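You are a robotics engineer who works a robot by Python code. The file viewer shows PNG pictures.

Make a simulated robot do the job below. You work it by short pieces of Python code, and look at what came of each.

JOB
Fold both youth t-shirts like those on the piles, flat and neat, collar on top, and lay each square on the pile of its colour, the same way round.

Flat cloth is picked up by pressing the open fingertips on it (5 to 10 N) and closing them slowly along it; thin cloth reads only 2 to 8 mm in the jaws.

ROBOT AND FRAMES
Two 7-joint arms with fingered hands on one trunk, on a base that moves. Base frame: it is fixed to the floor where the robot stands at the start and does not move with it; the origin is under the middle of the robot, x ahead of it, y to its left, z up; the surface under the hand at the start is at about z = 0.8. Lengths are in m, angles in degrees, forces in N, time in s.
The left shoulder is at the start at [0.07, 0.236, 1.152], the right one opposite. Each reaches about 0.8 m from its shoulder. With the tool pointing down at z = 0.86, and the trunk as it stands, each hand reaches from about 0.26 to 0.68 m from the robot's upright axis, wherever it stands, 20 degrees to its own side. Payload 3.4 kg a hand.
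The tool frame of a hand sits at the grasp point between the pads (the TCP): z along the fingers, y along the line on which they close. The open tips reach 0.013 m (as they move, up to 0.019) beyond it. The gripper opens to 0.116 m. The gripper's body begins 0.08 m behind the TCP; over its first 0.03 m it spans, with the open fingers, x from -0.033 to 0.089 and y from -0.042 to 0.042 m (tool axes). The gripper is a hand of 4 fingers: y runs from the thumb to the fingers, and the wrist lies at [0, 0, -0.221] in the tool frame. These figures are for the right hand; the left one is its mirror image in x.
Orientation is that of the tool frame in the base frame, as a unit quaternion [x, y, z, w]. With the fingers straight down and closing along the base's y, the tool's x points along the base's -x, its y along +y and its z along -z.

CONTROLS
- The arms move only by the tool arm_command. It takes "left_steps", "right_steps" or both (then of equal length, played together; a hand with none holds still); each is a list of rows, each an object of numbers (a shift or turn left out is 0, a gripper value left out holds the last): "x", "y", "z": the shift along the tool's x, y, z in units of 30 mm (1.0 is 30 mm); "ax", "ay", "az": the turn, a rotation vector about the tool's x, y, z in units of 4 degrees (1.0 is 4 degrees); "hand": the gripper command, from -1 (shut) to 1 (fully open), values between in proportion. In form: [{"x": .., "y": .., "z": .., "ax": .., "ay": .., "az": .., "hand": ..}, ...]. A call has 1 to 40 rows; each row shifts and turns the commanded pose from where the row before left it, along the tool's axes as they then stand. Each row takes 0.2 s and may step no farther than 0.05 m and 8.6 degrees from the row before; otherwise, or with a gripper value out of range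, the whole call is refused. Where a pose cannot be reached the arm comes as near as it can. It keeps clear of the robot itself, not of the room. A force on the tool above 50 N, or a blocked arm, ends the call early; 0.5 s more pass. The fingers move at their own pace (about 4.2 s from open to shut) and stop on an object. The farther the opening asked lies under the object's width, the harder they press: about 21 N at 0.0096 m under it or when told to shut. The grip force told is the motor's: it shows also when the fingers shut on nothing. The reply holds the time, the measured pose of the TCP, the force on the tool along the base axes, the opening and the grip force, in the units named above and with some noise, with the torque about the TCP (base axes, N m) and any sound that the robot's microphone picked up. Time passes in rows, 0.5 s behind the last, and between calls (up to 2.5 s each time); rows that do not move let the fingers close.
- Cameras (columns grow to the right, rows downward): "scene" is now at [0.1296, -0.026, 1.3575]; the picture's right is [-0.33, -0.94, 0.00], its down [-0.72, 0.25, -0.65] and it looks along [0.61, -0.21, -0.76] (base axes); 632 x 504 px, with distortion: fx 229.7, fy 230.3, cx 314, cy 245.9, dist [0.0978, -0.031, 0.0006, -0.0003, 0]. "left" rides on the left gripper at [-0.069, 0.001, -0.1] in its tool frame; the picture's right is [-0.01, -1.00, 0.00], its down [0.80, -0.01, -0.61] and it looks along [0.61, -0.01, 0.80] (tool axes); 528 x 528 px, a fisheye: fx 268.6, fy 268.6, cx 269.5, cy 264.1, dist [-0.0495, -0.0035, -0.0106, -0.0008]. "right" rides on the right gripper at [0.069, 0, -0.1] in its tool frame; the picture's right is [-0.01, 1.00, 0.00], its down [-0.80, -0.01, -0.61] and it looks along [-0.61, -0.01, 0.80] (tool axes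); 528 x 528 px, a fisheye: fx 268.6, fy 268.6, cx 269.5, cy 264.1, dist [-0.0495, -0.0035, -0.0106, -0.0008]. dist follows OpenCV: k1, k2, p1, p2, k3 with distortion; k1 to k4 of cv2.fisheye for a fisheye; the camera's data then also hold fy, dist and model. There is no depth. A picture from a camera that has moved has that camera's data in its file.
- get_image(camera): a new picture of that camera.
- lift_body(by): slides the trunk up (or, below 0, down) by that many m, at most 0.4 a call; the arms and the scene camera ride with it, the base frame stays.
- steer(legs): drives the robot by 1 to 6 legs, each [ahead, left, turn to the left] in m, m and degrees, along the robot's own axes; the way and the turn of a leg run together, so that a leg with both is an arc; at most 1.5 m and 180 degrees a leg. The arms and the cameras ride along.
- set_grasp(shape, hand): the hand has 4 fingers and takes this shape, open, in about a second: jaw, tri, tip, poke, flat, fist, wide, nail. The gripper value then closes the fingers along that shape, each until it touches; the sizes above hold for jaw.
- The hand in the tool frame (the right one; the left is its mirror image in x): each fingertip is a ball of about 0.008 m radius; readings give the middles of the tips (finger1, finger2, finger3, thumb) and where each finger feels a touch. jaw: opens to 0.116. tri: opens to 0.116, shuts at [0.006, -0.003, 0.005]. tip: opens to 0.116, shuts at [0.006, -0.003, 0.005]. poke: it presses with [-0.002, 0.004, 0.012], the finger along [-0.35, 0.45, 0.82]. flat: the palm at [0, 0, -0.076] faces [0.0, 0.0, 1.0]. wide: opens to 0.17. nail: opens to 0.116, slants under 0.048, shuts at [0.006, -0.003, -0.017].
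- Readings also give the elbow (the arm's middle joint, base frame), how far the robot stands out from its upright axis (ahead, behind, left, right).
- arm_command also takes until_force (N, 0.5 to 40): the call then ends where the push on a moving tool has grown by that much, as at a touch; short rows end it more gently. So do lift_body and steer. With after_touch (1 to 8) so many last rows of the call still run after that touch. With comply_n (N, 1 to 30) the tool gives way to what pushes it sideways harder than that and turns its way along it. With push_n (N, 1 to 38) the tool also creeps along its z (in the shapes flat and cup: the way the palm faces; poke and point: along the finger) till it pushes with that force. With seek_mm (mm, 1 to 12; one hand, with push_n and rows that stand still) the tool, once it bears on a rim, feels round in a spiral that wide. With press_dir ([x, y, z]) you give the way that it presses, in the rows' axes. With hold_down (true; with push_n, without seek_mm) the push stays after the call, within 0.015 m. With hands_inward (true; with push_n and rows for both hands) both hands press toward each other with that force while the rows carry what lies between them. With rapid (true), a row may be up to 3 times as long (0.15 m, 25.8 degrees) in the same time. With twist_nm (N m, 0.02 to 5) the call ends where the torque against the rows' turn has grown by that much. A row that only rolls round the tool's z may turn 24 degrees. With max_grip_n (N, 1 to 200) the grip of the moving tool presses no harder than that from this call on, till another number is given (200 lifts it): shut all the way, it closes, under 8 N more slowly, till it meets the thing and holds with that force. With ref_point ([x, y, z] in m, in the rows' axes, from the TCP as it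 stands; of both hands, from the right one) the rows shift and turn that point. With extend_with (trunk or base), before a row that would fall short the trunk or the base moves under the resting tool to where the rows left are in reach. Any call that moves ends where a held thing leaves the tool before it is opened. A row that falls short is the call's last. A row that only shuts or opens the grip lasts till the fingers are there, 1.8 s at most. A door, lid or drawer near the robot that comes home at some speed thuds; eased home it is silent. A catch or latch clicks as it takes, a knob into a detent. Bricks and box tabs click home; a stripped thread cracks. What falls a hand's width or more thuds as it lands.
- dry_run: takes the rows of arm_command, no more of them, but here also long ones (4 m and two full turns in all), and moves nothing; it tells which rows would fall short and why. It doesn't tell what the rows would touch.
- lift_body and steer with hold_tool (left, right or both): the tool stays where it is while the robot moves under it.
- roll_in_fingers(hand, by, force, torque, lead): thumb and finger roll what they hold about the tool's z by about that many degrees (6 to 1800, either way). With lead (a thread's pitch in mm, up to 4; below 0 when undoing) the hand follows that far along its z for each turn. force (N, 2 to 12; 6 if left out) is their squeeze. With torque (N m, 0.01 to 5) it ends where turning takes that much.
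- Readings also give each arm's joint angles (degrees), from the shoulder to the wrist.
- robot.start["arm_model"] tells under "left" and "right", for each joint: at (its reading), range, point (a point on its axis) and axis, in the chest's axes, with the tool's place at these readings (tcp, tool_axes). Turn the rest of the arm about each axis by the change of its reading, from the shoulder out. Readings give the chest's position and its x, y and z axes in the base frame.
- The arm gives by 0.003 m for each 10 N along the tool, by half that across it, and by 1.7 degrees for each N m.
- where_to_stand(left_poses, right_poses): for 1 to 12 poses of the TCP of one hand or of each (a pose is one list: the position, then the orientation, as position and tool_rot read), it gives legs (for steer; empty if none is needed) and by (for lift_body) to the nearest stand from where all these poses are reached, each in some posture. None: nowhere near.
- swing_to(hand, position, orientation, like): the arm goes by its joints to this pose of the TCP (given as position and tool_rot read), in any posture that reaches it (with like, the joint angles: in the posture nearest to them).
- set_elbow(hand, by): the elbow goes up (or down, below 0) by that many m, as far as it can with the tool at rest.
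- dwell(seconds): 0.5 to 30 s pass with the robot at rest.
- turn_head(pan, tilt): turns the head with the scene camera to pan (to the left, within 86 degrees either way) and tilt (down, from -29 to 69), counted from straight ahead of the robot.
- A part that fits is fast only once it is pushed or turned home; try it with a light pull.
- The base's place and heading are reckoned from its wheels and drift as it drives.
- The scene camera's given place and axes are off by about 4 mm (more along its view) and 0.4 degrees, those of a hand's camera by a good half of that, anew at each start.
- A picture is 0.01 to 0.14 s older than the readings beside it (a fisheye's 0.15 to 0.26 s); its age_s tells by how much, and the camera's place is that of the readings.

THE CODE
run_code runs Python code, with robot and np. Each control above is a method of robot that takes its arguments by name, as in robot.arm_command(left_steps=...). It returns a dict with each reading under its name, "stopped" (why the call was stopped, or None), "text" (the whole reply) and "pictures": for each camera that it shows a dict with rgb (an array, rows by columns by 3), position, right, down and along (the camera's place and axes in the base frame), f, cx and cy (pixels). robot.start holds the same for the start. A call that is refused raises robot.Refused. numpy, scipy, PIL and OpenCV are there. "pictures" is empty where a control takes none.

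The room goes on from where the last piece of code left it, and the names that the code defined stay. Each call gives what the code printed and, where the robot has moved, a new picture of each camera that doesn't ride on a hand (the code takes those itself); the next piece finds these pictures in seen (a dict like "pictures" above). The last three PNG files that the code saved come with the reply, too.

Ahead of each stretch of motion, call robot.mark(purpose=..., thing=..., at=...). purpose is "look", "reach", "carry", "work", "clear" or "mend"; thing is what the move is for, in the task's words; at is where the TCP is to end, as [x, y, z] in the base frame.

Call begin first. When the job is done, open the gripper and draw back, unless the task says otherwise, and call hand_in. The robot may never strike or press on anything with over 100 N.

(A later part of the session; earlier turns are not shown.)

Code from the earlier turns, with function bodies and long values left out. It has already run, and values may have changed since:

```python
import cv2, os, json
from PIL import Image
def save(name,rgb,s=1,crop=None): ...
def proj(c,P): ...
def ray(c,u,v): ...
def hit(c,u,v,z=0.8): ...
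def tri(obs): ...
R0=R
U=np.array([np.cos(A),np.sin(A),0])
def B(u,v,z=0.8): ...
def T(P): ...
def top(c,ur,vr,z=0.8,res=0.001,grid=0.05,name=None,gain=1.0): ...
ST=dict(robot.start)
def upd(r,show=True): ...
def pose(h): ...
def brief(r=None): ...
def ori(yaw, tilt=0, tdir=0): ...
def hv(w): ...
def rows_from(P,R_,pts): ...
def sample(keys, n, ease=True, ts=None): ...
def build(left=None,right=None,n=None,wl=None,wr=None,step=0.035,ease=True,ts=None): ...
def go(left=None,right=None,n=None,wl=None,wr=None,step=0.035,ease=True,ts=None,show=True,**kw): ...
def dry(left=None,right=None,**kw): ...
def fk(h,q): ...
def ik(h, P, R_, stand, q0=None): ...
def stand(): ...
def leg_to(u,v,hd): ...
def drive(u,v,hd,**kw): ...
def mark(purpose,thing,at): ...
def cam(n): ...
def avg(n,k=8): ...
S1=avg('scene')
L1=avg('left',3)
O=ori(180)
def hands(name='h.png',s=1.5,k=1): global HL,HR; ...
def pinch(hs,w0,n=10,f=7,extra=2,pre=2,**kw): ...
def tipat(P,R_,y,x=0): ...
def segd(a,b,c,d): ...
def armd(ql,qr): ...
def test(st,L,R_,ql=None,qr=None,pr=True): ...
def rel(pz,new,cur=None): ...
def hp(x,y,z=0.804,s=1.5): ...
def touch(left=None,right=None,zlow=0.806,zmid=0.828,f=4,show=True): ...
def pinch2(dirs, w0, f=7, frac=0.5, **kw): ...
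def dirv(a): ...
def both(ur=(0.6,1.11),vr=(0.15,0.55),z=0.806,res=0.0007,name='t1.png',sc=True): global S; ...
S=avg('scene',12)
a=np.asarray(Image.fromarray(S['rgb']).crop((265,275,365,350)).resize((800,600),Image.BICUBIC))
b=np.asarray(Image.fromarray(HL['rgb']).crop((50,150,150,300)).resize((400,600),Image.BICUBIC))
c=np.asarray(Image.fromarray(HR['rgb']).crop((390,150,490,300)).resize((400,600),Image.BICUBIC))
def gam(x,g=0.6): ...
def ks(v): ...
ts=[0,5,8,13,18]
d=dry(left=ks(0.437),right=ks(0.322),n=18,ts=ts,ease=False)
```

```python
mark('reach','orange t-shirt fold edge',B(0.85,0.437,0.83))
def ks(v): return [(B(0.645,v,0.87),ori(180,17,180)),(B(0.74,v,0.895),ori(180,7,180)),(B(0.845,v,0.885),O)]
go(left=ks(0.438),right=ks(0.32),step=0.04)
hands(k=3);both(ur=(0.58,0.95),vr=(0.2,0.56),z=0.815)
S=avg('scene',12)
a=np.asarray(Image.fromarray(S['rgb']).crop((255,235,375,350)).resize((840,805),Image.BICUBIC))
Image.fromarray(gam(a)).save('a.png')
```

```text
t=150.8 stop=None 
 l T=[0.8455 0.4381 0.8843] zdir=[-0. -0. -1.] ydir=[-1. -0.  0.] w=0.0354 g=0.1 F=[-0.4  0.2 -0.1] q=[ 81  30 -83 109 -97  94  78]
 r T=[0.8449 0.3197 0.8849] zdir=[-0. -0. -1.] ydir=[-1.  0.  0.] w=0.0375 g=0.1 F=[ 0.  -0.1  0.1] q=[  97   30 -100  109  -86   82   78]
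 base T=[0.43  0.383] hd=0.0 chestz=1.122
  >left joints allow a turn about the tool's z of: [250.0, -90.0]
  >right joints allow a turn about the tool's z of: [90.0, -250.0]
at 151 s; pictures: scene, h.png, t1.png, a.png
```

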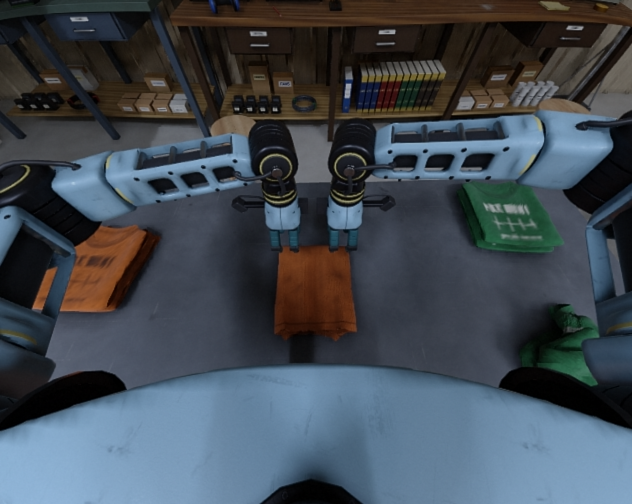

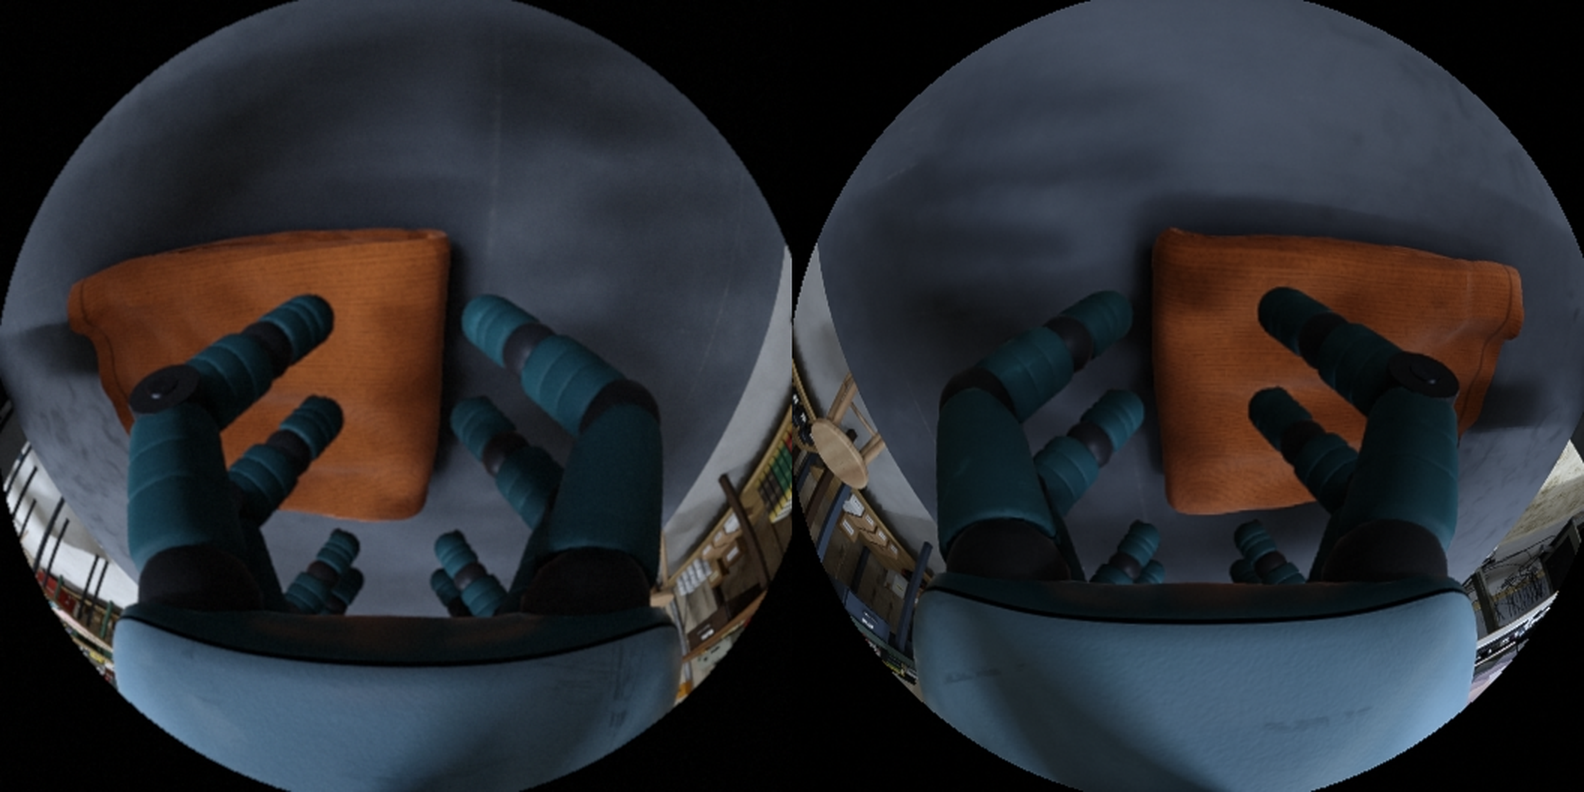

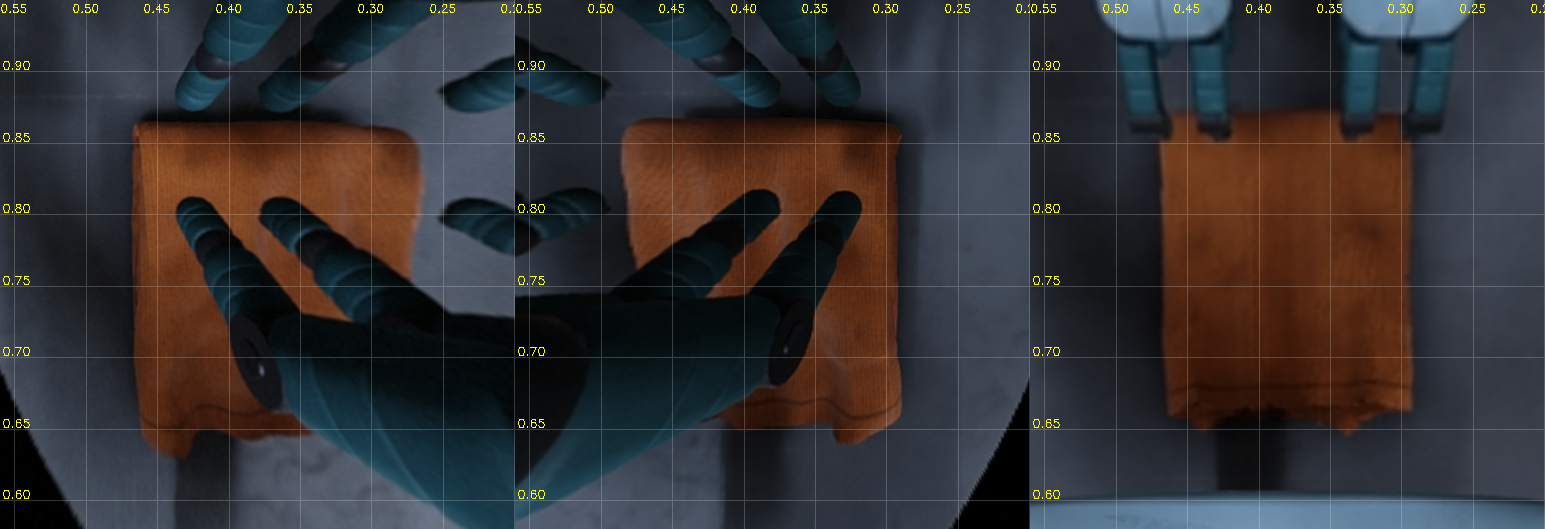

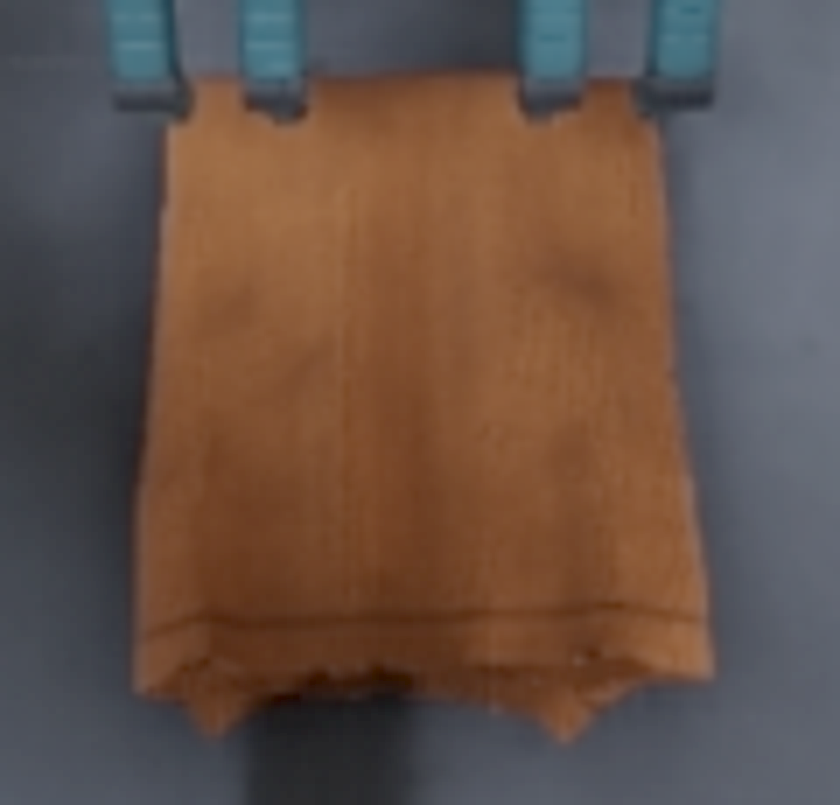

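```python
ims=[]
for z in(0.82,0.835,0.85):
    a=top(S1,(0.66,0.98),(0.74,1.04),z=z,res=0.0006);b=top(L1,(0.66,0.98),(0.74,1.04),z=z,res=0.0006)
    ims.append(np.vstack([a,b]))
Image.fromarray(np.hstack(ims)).save('t1.png')
def ncc_height(c1,c2,ur,vr,zs,res=0.001):
    out=[]
    for z in zs:
        a=cv2.cvtColor(top(c1,ur,vr,z=z,res=res,grid=0),cv2.COLOR_RGB2GRAY).astype(np.float32);b=cv2.cvtColor(top(c2,ur,vr,z=z,res=res,grid=0),cv2.COLOR_RGB2GRAY).astype(np.float32)
        f=lambda x:cv2.GaussianBlur(x,(0,0),2.5)-cv2.GaussianBlur(x,(0,0),12)
        a,b=f(a),f(b);m=cv2.matchTemplate(a,b[15:-15,15:-15],cv2.TM_CCOEFF_NORMED);i=np.unravel_index(m.argmax(),m.shape)
        out.append((round(z,3),round(float(m.max()),2),int(i[0]-15),int(i[1]-15)))
    return out
print(ncc_height(S1,L1,(0.72,0.89),(0.80,0.97),np.arange(0.81,0.86,0.005)))
print(ncc_height(S1,S,(0.85,1.02),(-0.22,-0.05),np.arange(0.81,0.86,0.005)))
print(T(hit(S1,183,351,0)),T(hit(S1,449,351,0)))
```

```text
[(np.float64(0.81), 0.8, -15, 2), (np.float64(0.815), 0.83, -13, 4), (np.float64(0.82), 0.84, -8, 5), (np.float64(0.825), 0.86, -4, 7), (np.float64(0.83), 0.88, 0, 9), (np.float64(0.835), 0.87, 4, 11), (np.float64(0.84), 0.87, 9, 12), (np.float64(0.845), 0.86, 13, 13), (np.float64(0.85), 0.79, 15, 14), (np.float64(0.855), 0.5, 15, 15)]
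[(np.float64(0.81), 0.97, -4, 0), (np.float64(0.815), 0.97, -2, 1), (np.float64(0.82), 0.98, 0, 1), (np.float64(0.825), 0.98, 2, 1), (np.float64(0.83), 0.98, 4, 1), (np.float64(0.835), 0.99, 6, 2), (np.float64(0.84), 0.99, 8, 2), (np.float64(0.845), 0.98, 10, 2), (np.float64(0.85), 0.98, 12, 3), (np.float64(0.855), 0.99, 14, 3)]
[0.51920878 1.05835107 0.        ] [ 5.25612726e-01 -3.27197843e-01 -2.22044605e-16]
at 151 s; pictures: t1.png
```

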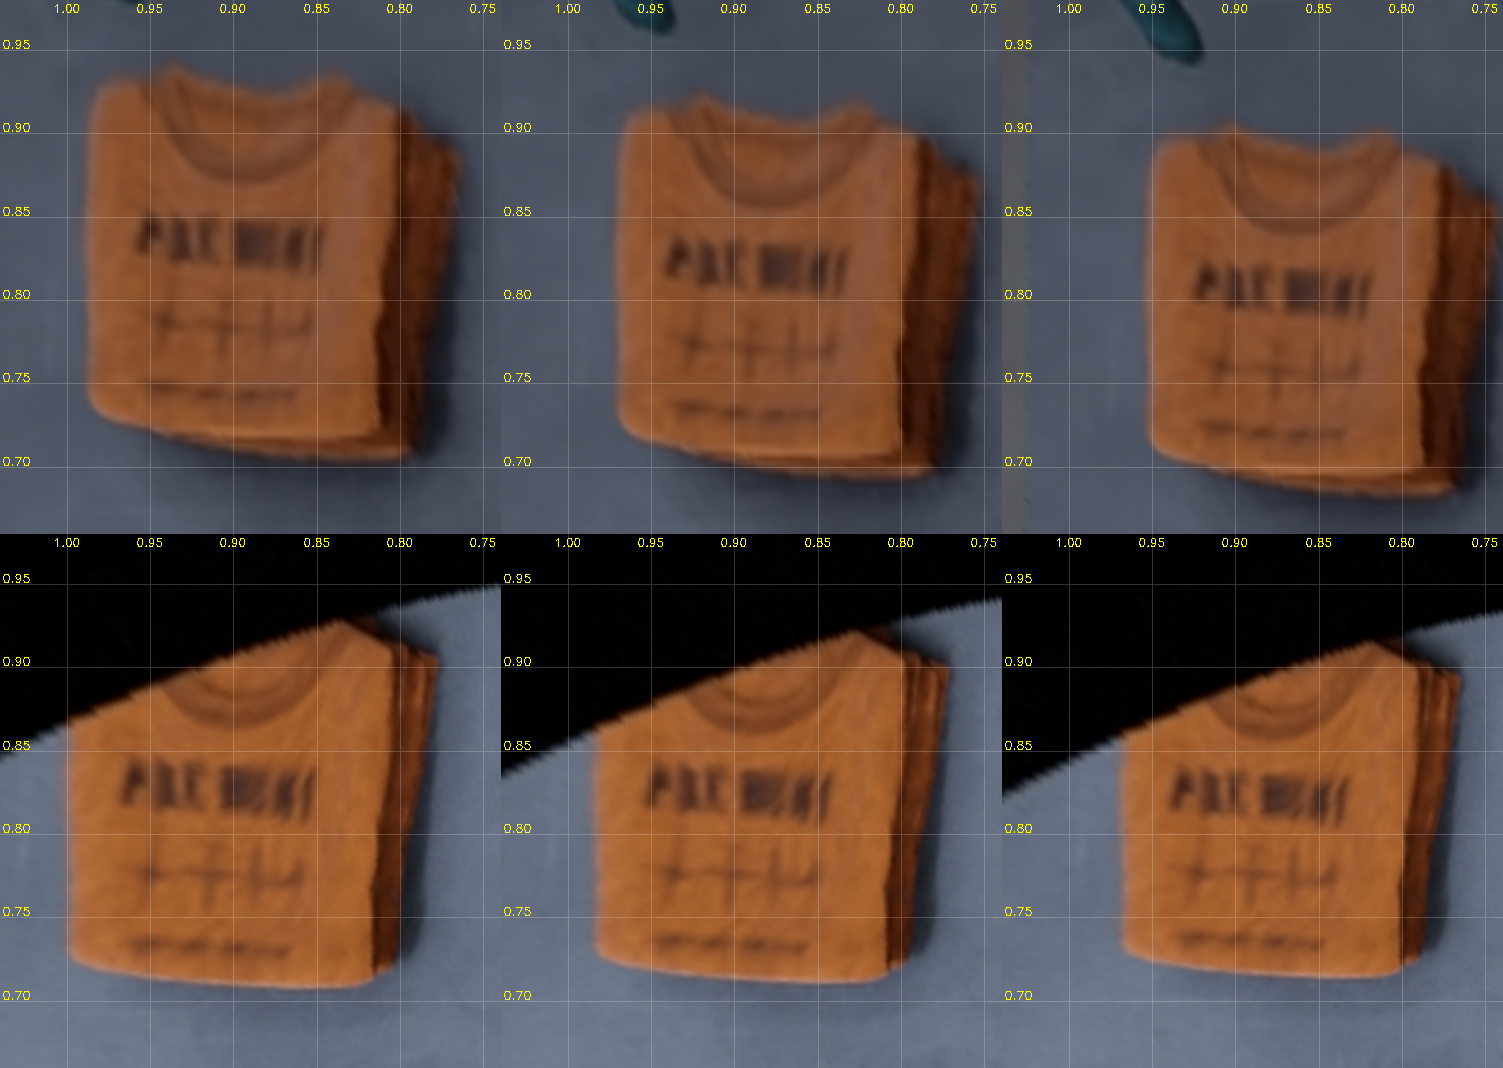

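```python
for z in(0.1,0.2,0.245):
    print(z,[np.round(hit(R0,x/2,y/2,z)[:2],3) for x,y in[(497,40),(749,40),(510,92),(738,102),(620,119)]])
def pair(c,a,z,half=0.059,tilt=0,tdir=0):
    # c=(u,v) middle between the hands, a = turn of the pair about z
    n=dirv(a+90);P=B(c[0],c[1],z);R_=ori(180+a,tilt,tdir+a)
    return (P+half*n,R_),(P-half*n,R_)
ks=[pair((0.92,0.881),-3,1.05,tilt=10),pair((0.83,0.886),-3,0.95),pair((0.745,0.89),-3,0.875,tilt=25),pair((0.70,0.893),-3,0.89,tilt=30)]
for st in[(0.28,0.76,5,1.15),(0.30,0.75,8,1.15),(0.32,0.74,12,1.15),(0.30,0.78,5,1.15),(0.30,0.76,10,1.2)]:
    print(st,test(st,[k[0] for k in ks],[k[1] for k in ks],pr=True))
```

```text
0.1 [array([ 0.04 , -0.227]), array([-0.039,  0.277]), array([ 0.176, -0.204]), array([0.151, 0.24 ]), array([0.235, 0.001])]
0.2 [array([ 0.073, -0.22 ]), array([0.001, 0.236]), array([ 0.196, -0.199]), array([0.173, 0.203]), array([ 0.249, -0.013])]
0.245 [array([ 0.087, -0.217]), array([0.019, 0.218]), array([ 0.205, -0.197]), array([0.183, 0.187]), array([ 0.255, -0.02 ])]
[100.   4. -81.  28. -97.  93.  16.] 0.0 [102. -18. -87.  11. -94.  90.  38.] 14.5 0.123
[ 89.  24. -84.  68. -93.  95.  35.] 0.0 [ 91.  -2. -88.  50. -90.  92.  59.] 0.0 0.118
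[  77.   51.  -90.  120. -125.   74.   65.] 0.0 [  85.   10.  -98.   98. -121.   85.  100.] 0.0 0.118
[  76.   59.  -91.  134. -133.   76.   72.] 0.0 [  86.    8. -100.  108. -125.   92.  110.] 0.0 0.118
(0.28, 0.76, 5, 1.15) (np.float64(14.5), np.float64(0.118), 11)
[ 99.   6. -80.  36. -96.  94.  19.] 0.0 [104. -12. -96.  22. -84.  92.  45.] 0.0 0.118
[ 88.  24. -83.  71. -93.  95.  36.] 0.0 [  99.    5. -100.   62.  -78.   86.   67.] 0.0 0.118
[  74.   51.  -87.  122. -126.   75.   64.] 0.0 [  96.    9. -109.  103. -112.   78.  110.] 0.0 0.118
[  73.   59.  -88.  136. -134.   76.   70.] 0.0 [  99.    5. -109.  112. -115.   85.  121.] 0.0 0.118
(0.3, 0.75, 8, 1.15) (np.float64(0.0), np.float64(0.118), 22)
[ 99.   4. -80.  39. -96.  94.  20.] 0.0 [106.   4. -95.  49. -84.  92.  59.] 0.0 0.118
[ 88.  22. -83.  73. -93.  95.  36.] 0.0 [ 98.  13. -97.  73. -81.  87.  75.] 0.0 0.118
[  74.   49.  -87.  123. -126.   75.   62.] 0.0 [  94.   12. -107.  108. -114.   83.  115.] 0.0 0.118
[  72.   57.  -88.  137. -134.   76.   69.] 0.0 [  96.    7. -107.  115. -116.   90.  126.] 0.0 0.118
(0.32, 0.74, 12, 1.15) (np.float64(0.0), np.float64(0.118), 39)
[ 98.  10. -80.  44. -97.  95.  26.] 0.0 [104. -10. -95.  27. -84.  92.  44.] 0.0 0.118
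[ 88.  25. -83.  75. -93.  95.  41.] 0.0 [ 97.   6. -98.  64. -80.  87.  65.] 0.0 0.118
[  74.   50.  -88.  124. -127.   78.   69.] 0.0 [  94.   12. -107.  106. -116.   80.  107.] 0.0 0.118
[  73.   56.  -89.  138. -135.   80.   77.] 0.0 [  96.    9. -107.  115. -119.   87.  118.] 0.0 0.118
(0.3, 0.78, 5, 1.15) (np.float64(0.0), np.float64(0.118), 27)
[ 94.   2. -82.  35. -98.  89.  20.] 0.0 [100.   2. -97.  45. -86.  87.  55.] 0.0 0.118
[ 84.  19. -86.  67. -96.  90.  35.] 0.0 [  92.   11. -100.   68.  -84.   83.   70.] 0.0 0.118
[  69.   45.  -90.  116. -133.   71.   65.] 0.0 [  87.   13. -110.  104. -122.   79.  112.] 0.0 0.118
[  66.   52.  -91.  130. -142.   73.   72.] 0.0 [  88.   10. -110.  112. -126.   87.  123.] 0.0 0.118
(0.3, 0.76, 10, 1.2) (np.float64(0.0), np.float64(0.118), 35)
at 151 s; pictures: none, as the robot has not moved
```

```python
mark('reach','folded orange t-shirt, fold edge',B(0.857,0.4385,0.818))
Ro=ori(180,8,180)
r=touch(left=(B(0.857,0.4385),Ro),right=(B(0.857,0.3205),Ro),zmid=0.845,zlow=0.808)
r=pinch2(dict(left=-U,right=-U),0.036,f=7,frac=0.5,max_grip_n=12)
print(ST['left_fingertips'],ST['right_fingertips'])
hands(k=2)
```

```text
t=154.6 stop=stopped in row 11 (right hand): the force on the tool changed by as much as was asked; the commanded pose now lies on the row's line, as far along as the tool got 
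 l T=[0.8568 0.4377 0.8187] zdir=[-0.14  0.   -0.99] ydir=[-0.99 -0.    0.14] w=0.0362 g=0.0 F=[ 0.5 -0.1  2.2] q=[ 75  26 -87  96 -96  91  70]
 r T=[0.8571 0.3207 0.8189] zdir=[-0.14 -0.   -0.99] ydir=[-0.99  0.    0.14] w=0.0351 g=0.0 F=[ 0.5 -0.5  3.8] q=[  88   26 -102   96  -86   80   70]
 base T=[0.43  0.383] hd=0.0 chestz=1.122
  >left joints allow a turn about the tool's z of: [240.0, -100.0]
  >right joints allow a turn about the tool's z of: [100.0, -240.0]
  >stopped in row 11 (right hand): the force on the tool changed by as much as was asked; the commanded pose now lies on the row's line, as far along as the tool got
t=158.7 stop=None 
 l T=[0.8401 0.4377 0.8186] zdir=[-0.14 -0.   -0.99] ydir=[-0.99 -0.    0.14] w=0.0124 g=12.0 F=[ 2.1 -0.5  6.3] q=[ 74  28 -87 100 -97  91  73]
 r T=[0.841  0.3207 0.819 ] zdir=[-0.14  0.   -0.99] ydir=[-0.99  0.    0.14] w=0.0132 g=11.6 F=[ 1.6 -0.9  6.2] q=[  88   27 -103  100  -86   79   72]
 base T=[0.43  0.383] hd=0.0 chestz=1.122
  >left_mean force: [1.8, -0.68, 6.51]
  >right_mean force: [1.09, -1.42, 6.2]
  >left joints allow a turn about the tool's z of: [240.0, -100.0]
  >right joints allow a turn about the tool's z of: [100.0, -240.0]
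[[-0.0195, 0.0102, 0.0028], [0.0189, 0.0093, 0.0028], [0.0186, -0.0099, 0.0027], [-0.0186, -0.0108, 0.0027]] [[0.0191, 0.0108, 0.0031], [-0.0187, 0.0093, 0.0028], [-0.019, -0.0108, 0.0028], [0.0179, -0.011, 0.0036]]
at 159 s; pictures: scene, h.png
```

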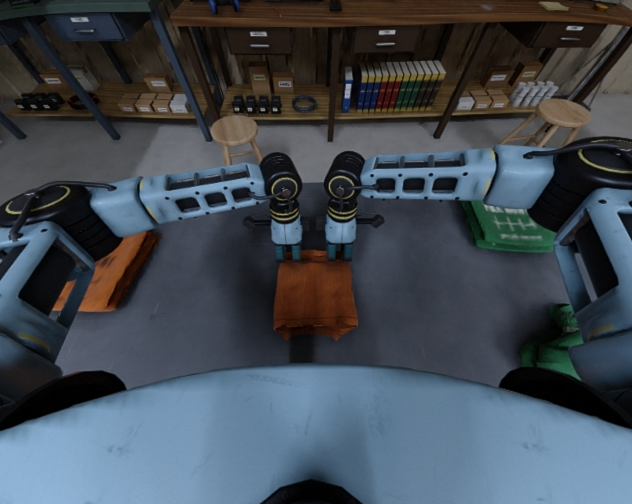

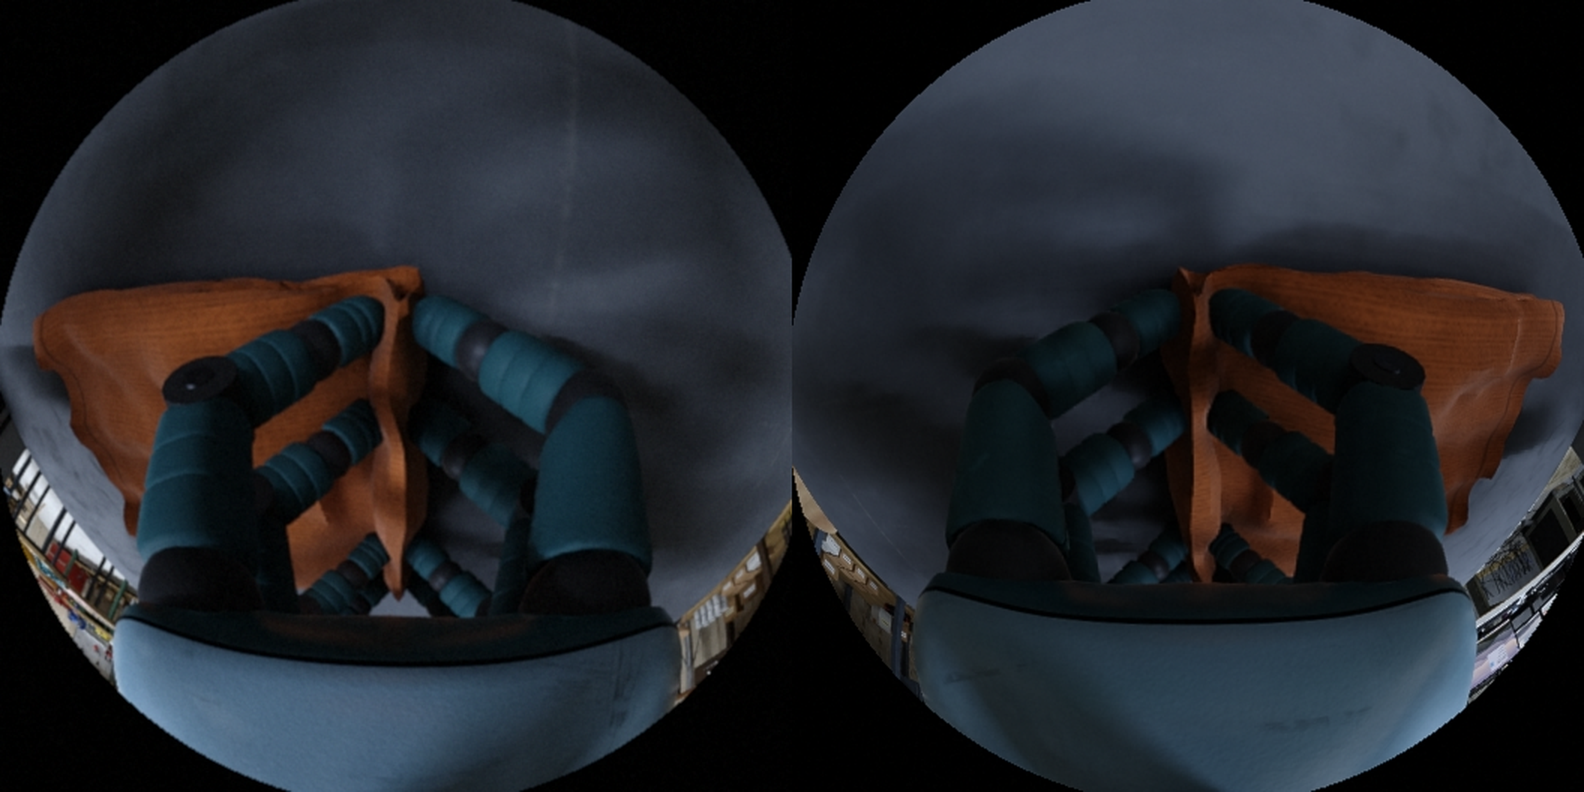

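```python
mark('carry','folded orange t-shirt',B(0.745,0.95,0.875))
def ks(v): return [(B(0.838,v,0.88),ori(180,6,180)),(B(0.84,v,0.97),O),(B(0.87,v,1.035),ori(180,5))]
d=dry(left=ks(0.4385),right=ks(0.32),step=0.022)
if 'every row' in d['text']:
    go(left=ks(0.4385),right=ks(0.32),step=0.022,show=False)
    upd(robot.lift_body(by=0.05))
    hands(k=2)
    S=avg('scene',6);Image.fromarray(gam(Image.fromarray(S['rgb']).crop((240,130,390,320)).resize((750,950),Image.BICUBIC))).save('a.png')
```

```text
13 rows: every row is in reach
left fingertips at the last pose, as now bent (base frame): [[0.964, 0.139, 1.029], [0.951, 0.103, 1.029], [0.97, 0.097, 1.03], [0.984, 0.132, 1.03]]
right fingertips at the last pose, as now bent (base frame): [[0.91, -0.008, 1.028], [0.923, 0.028, 1.029], [0.941, 0.021, 1.031], [0.93, -0.014, 1.03]]
t=163.0 stop=None 
 l T=[0.8695 0.4382 1.0826] zdir=[ 0.09  0.   -1.  ] ydir=[-1.   -0.   -0.09] w=0.0111 g=11.8 F=[ 0.1 -0.8 -0.9] q=[102  28 -79 102 -81 102  76]
 r T=[0.8687 0.3202 1.0824] zdir=[ 0.08  0.01 -1.  ] ydir=[-1.   -0.   -0.09] w=0.0127 g=11.7 F=[0.7 0.6 0.6] q=[110  29 -88 102 -76  95  74]
 base T=[0.43  0.383] hd=0.0 chestz=1.172
at 164 s; pictures: scene, h.png, a.png
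```

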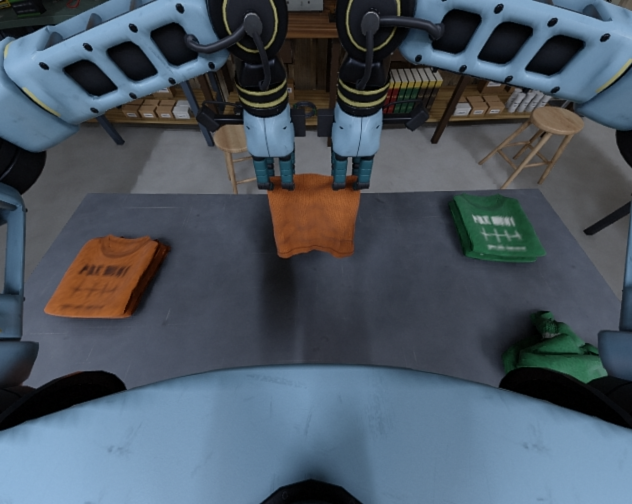

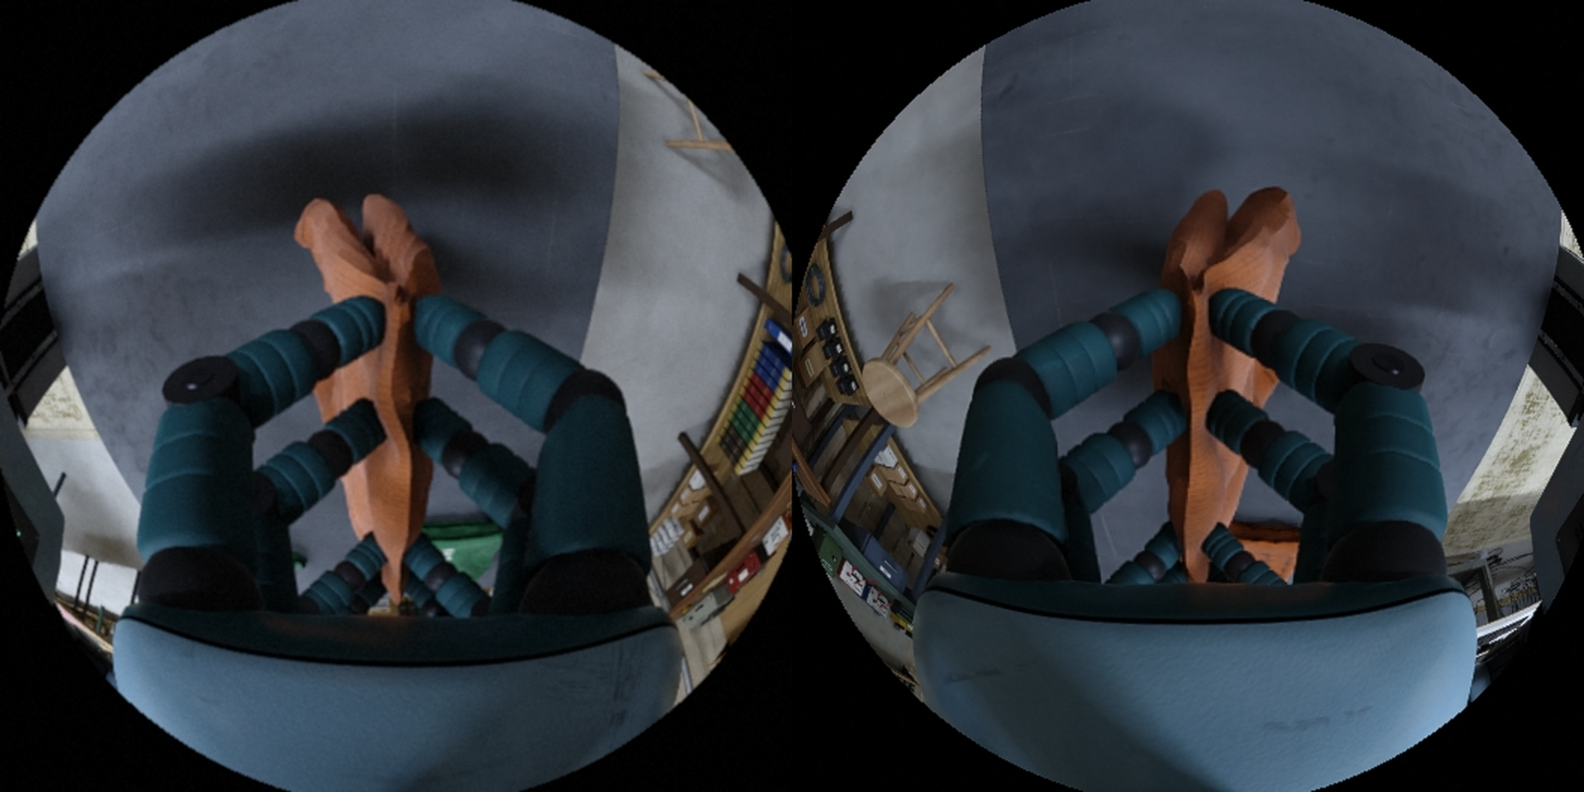

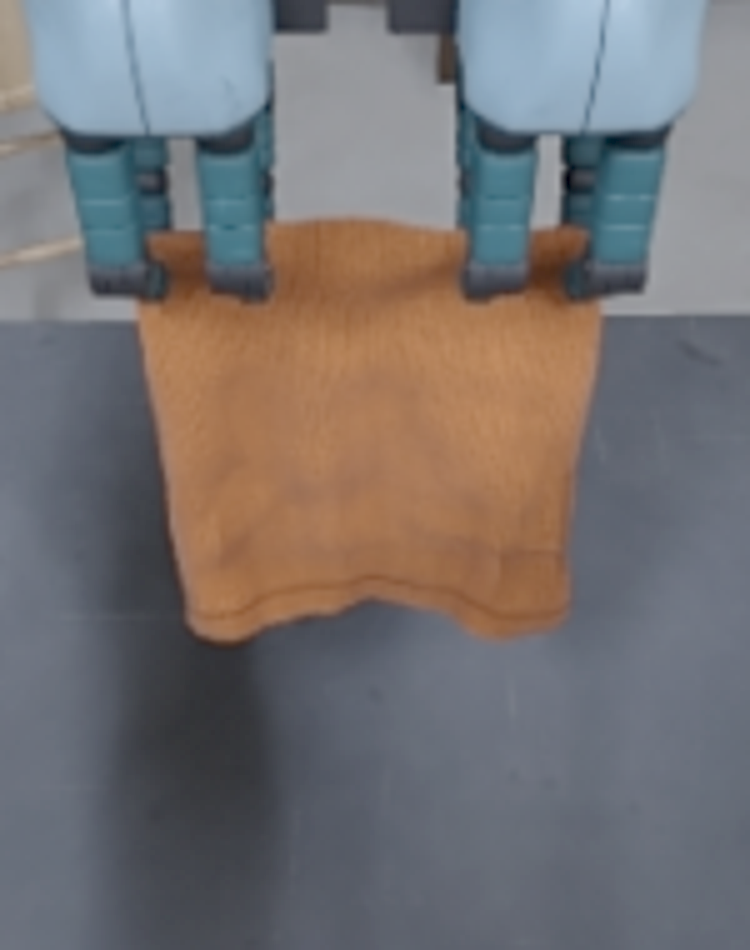

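```python
drive(0.31,0.745,11)
hands(k=2);both(ur=(0.62,1.0),vr=(0.7,1.06),z=0.838)
```

```text
t=166.6 stop=None 
 l T=[0.7339 0.8825 1.083 ] zdir=[ 0.08  0.02 -1.  ] ydir=[-0.98 -0.19 -0.08] w=0.0111 g=11.9 F=[ 0.3 -0.9 -0.6] q=[102  28 -79 102 -81 102  76]
 r T=[0.7549 0.7659 1.0827] zdir=[ 0.08  0.02 -1.  ] ydir=[-0.98 -0.19 -0.08] w=0.0127 g=13.0 F=[1.  0.2 0. ] q=[110  29 -88 102 -75  95  74]
 base T=[0.318 0.745] hd=10.7 chestz=1.172
at 167 s; pictures: scene, h.png, t1.png
```

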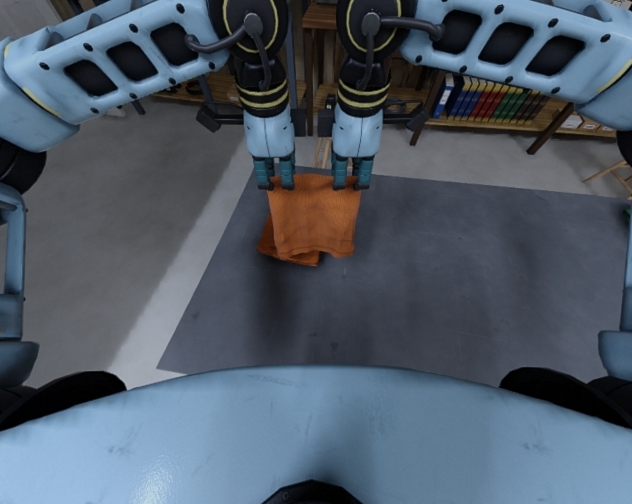

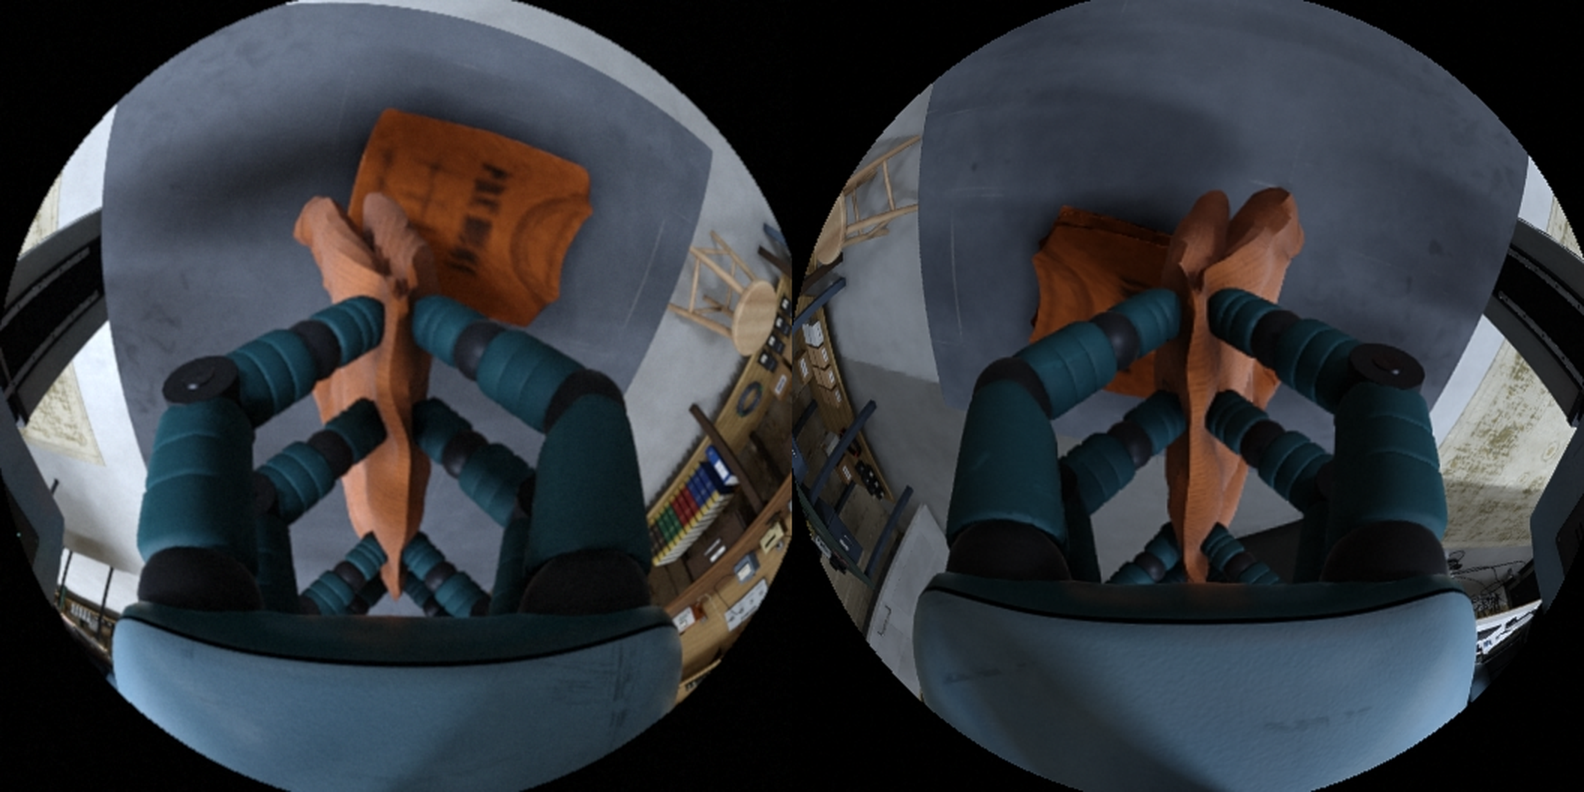

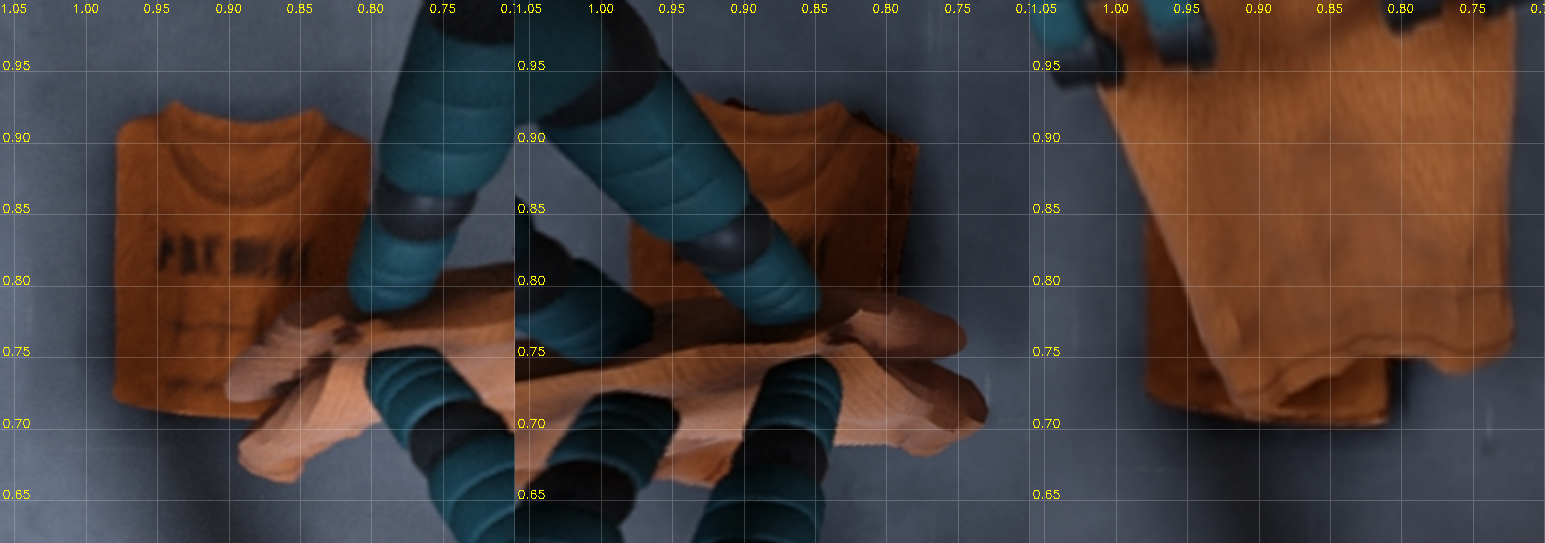

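```python
AP=-2.5
def onp(u,z,tilt,c=(0.818,0.888)): return pair((u,c[1]+(u-c[0])*np.tan(np.radians(AP))),AP,z,half=0.059,tilt=tilt)
def gop(ks,**kw): return go(left=[k[0] for k in ks],right=[k[1] for k in ks],**kw)
def dryp(ks,**kw): return 'every row' in dry(left=[k[0] for k in ks],right=[k[1] for k in ks],**kw)['text']
ks=[onp(0.87,1.08,18),onp(0.955,1.06,28)]
if dryp(ks,step=0.025):
    gop(ks,step=0.025)
    hands(k=2);both(ur=(0.62,1.0),vr=(0.7,1.06),z=0.838)
    S=avg('scene',6);Image.fromarray(gam(Image.fromarray(S['rgb']).crop((240,110,390,300)).resize((750,950),Image.BICUBIC))).save('a.png')
```

```text
12 rows: every row is in reach
left fingertips at the last pose, as now bent (base frame): [[1.22, 0.581, 1.053], [1.205, 0.545, 1.053], [1.222, 0.539, 1.061], [1.236, 0.574, 1.062]]
right fingertips at the last pose, as now bent (base frame): [[1.161, 0.436, 1.053], [1.175, 0.472, 1.053], [1.191, 0.465, 1.062], [1.178, 0.429, 1.063]]
t=170.2 stop=None 
 l T=[0.9583 0.9406 1.06  ] zdir=[ 0.47 -0.02 -0.88] ydir=[-0.88  0.04 -0.47] w=0.0105 g=12.1 F=[ 0.7 -1.8  0.1] q=[  96   19  -83   65 -104   77   34]
 r T=[0.9527 0.8226 1.06  ] zdir=[ 0.47 -0.02 -0.88] ydir=[-0.88  0.04 -0.47] w=0.0122 g=11.9 F=[0.7 1.1 0.7] q=[106   8 -99  64 -99  80  69]
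 base T=[0.318 0.745] hd=10.7 chestz=1.172
  >left joints allow a turn about the tool's z of: [200.0, -140.0]
  >right joints allow a turn about the tool's z of: [100.0, -240.0]
at 171 s; pictures: scene, h.png, t1.png, a.png
```

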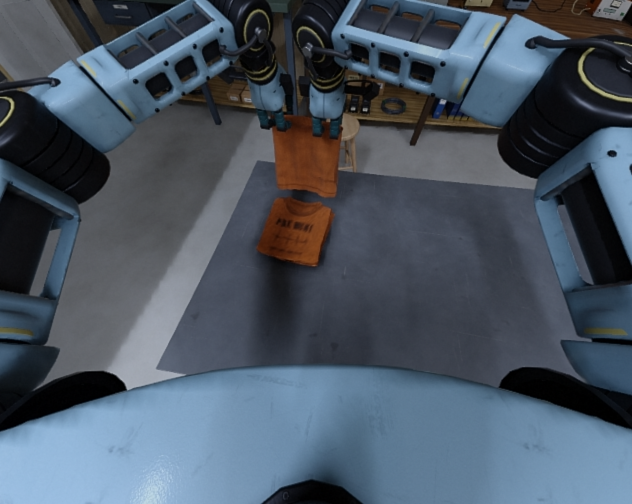

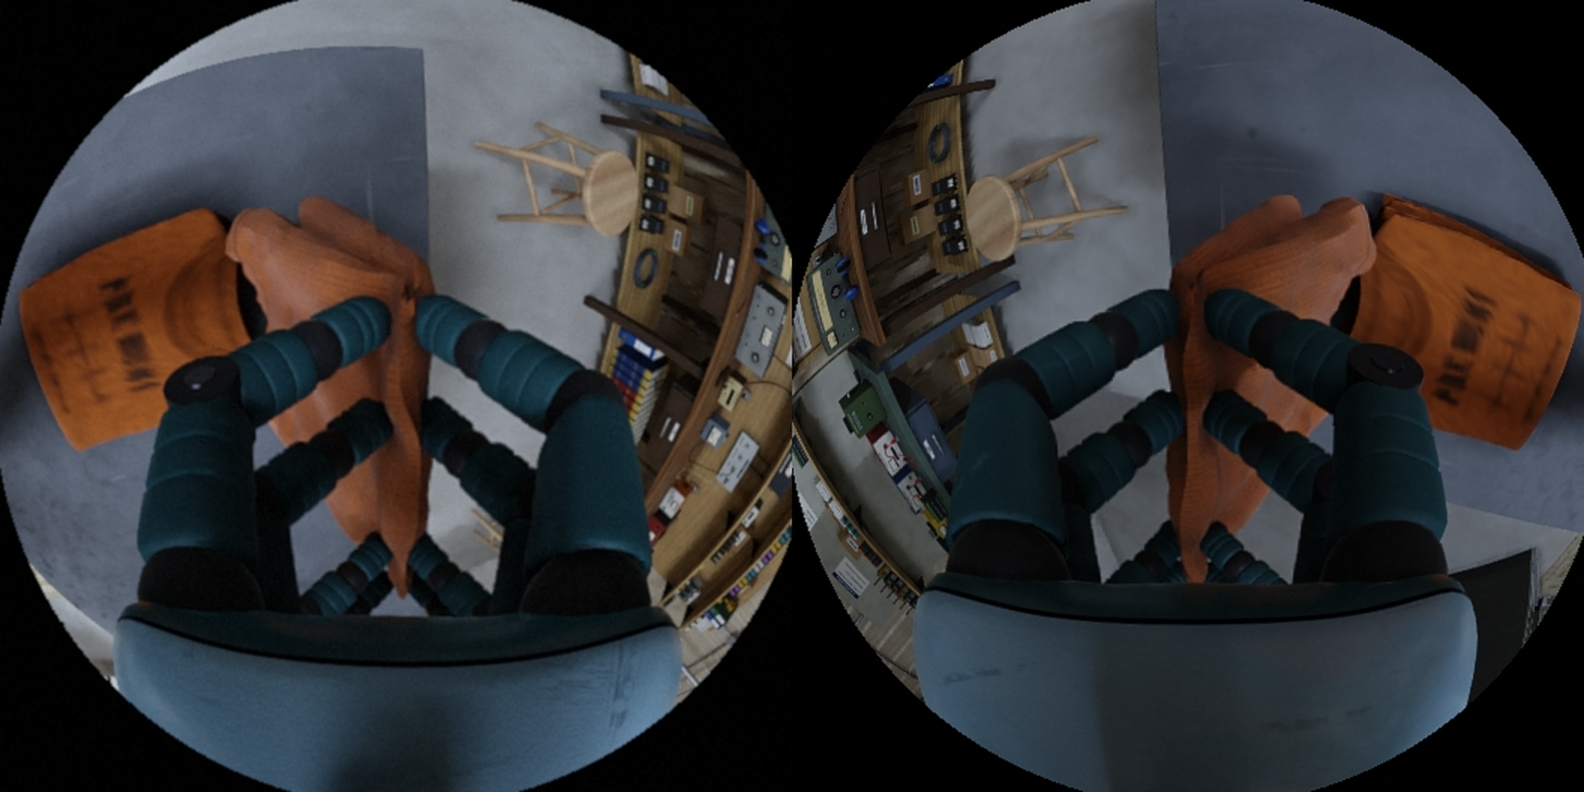

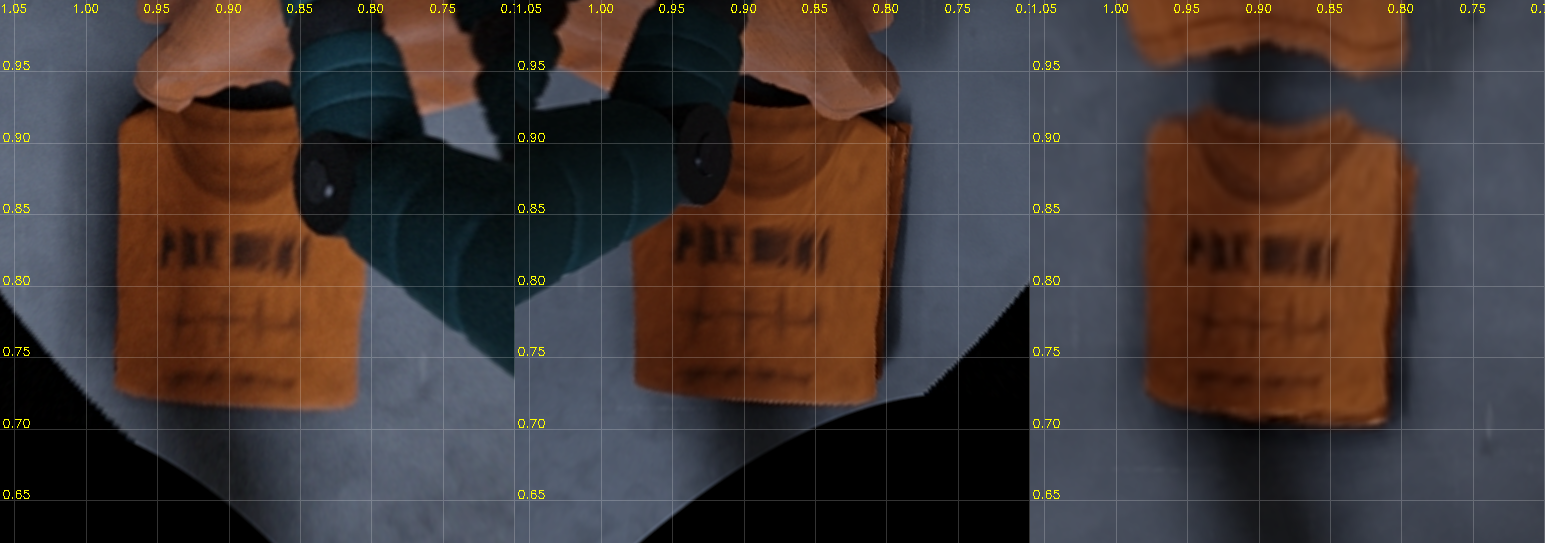

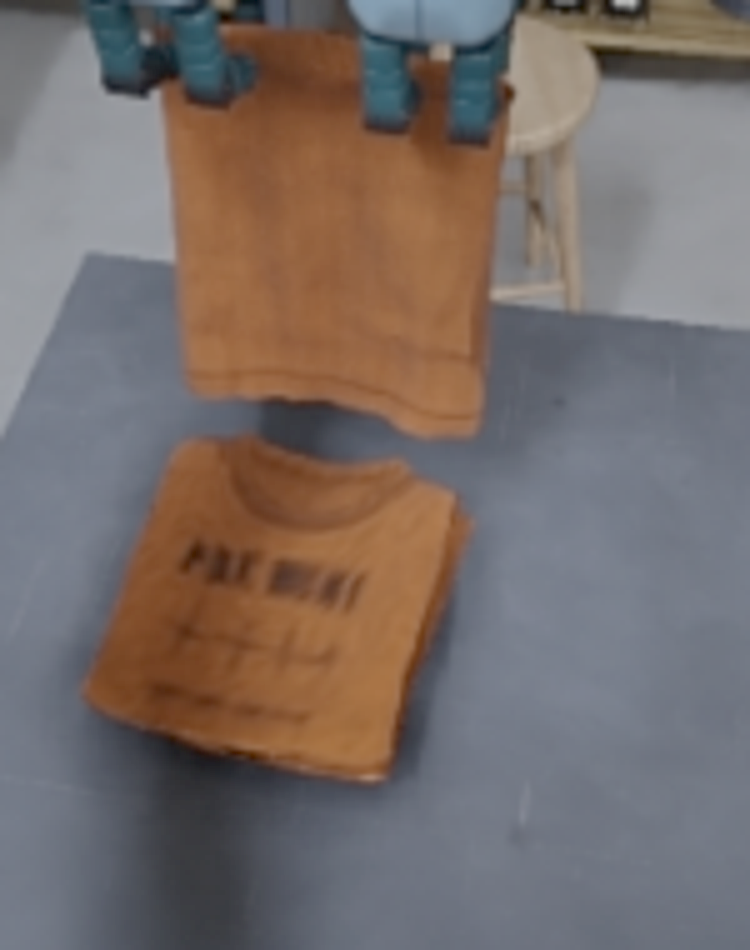

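```python
ks=[onp(0.945,1.032,28),onp(0.905,1.022,29),onp(0.85,1.0,30)]
if dryp(ks,step=0.015):
    gop(ks,step=0.015)
    hands(k=2);both(ur=(0.62,1.0),vr=(0.7,1.06),z=0.838)
    S=avg('scene',6);Image.fromarray(gam(Image.fromarray(S['rgb']).crop((240,110,390,300)).resize((750,950),Image.BICUBIC))).save('a.png')
```

```text
13 rows: every row is in reach
left fingertips at the last pose, as now bent (base frame): [[1.123, 0.62, 0.992], [1.109, 0.585, 0.993], [1.125, 0.578, 1.002], [1.139, 0.614, 1.002]]
right fingertips at the last pose, as now bent (base frame): [[1.064, 0.476, 0.992], [1.079, 0.511, 0.992], [1.094, 0.505, 1.002], [1.081, 0.47, 1.003]]
t=175.9 stop=None 
 l T=[0.8524 0.9451 0.9996] zdir=[ 0.5  -0.03 -0.86] ydir=[-0.86  0.03 -0.5 ] w=0.0105 g=12.4 F=[ 0.9 -1.9  0. ] q=[  90   39  -87  105 -114   75   55]
 r T=[0.8471 0.8279 0.9994] zdir=[ 0.5  -0.02 -0.87] ydir=[-0.86  0.04 -0.5 ] w=0.0122 g=12.5 F=[1.1 0.9 1.2] q=[ 106   14 -104   95 -106   81   96]
 base T=[0.318 0.745] hd=10.7 chestz=1.175
  >left joints allow a turn about the tool's z of: [230.0, -120.0]
  >right joints allow a turn about the tool's z of: [80.0, -270.0]
at 176 s; pictures: scene, h.png, t1.png, a.png
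```

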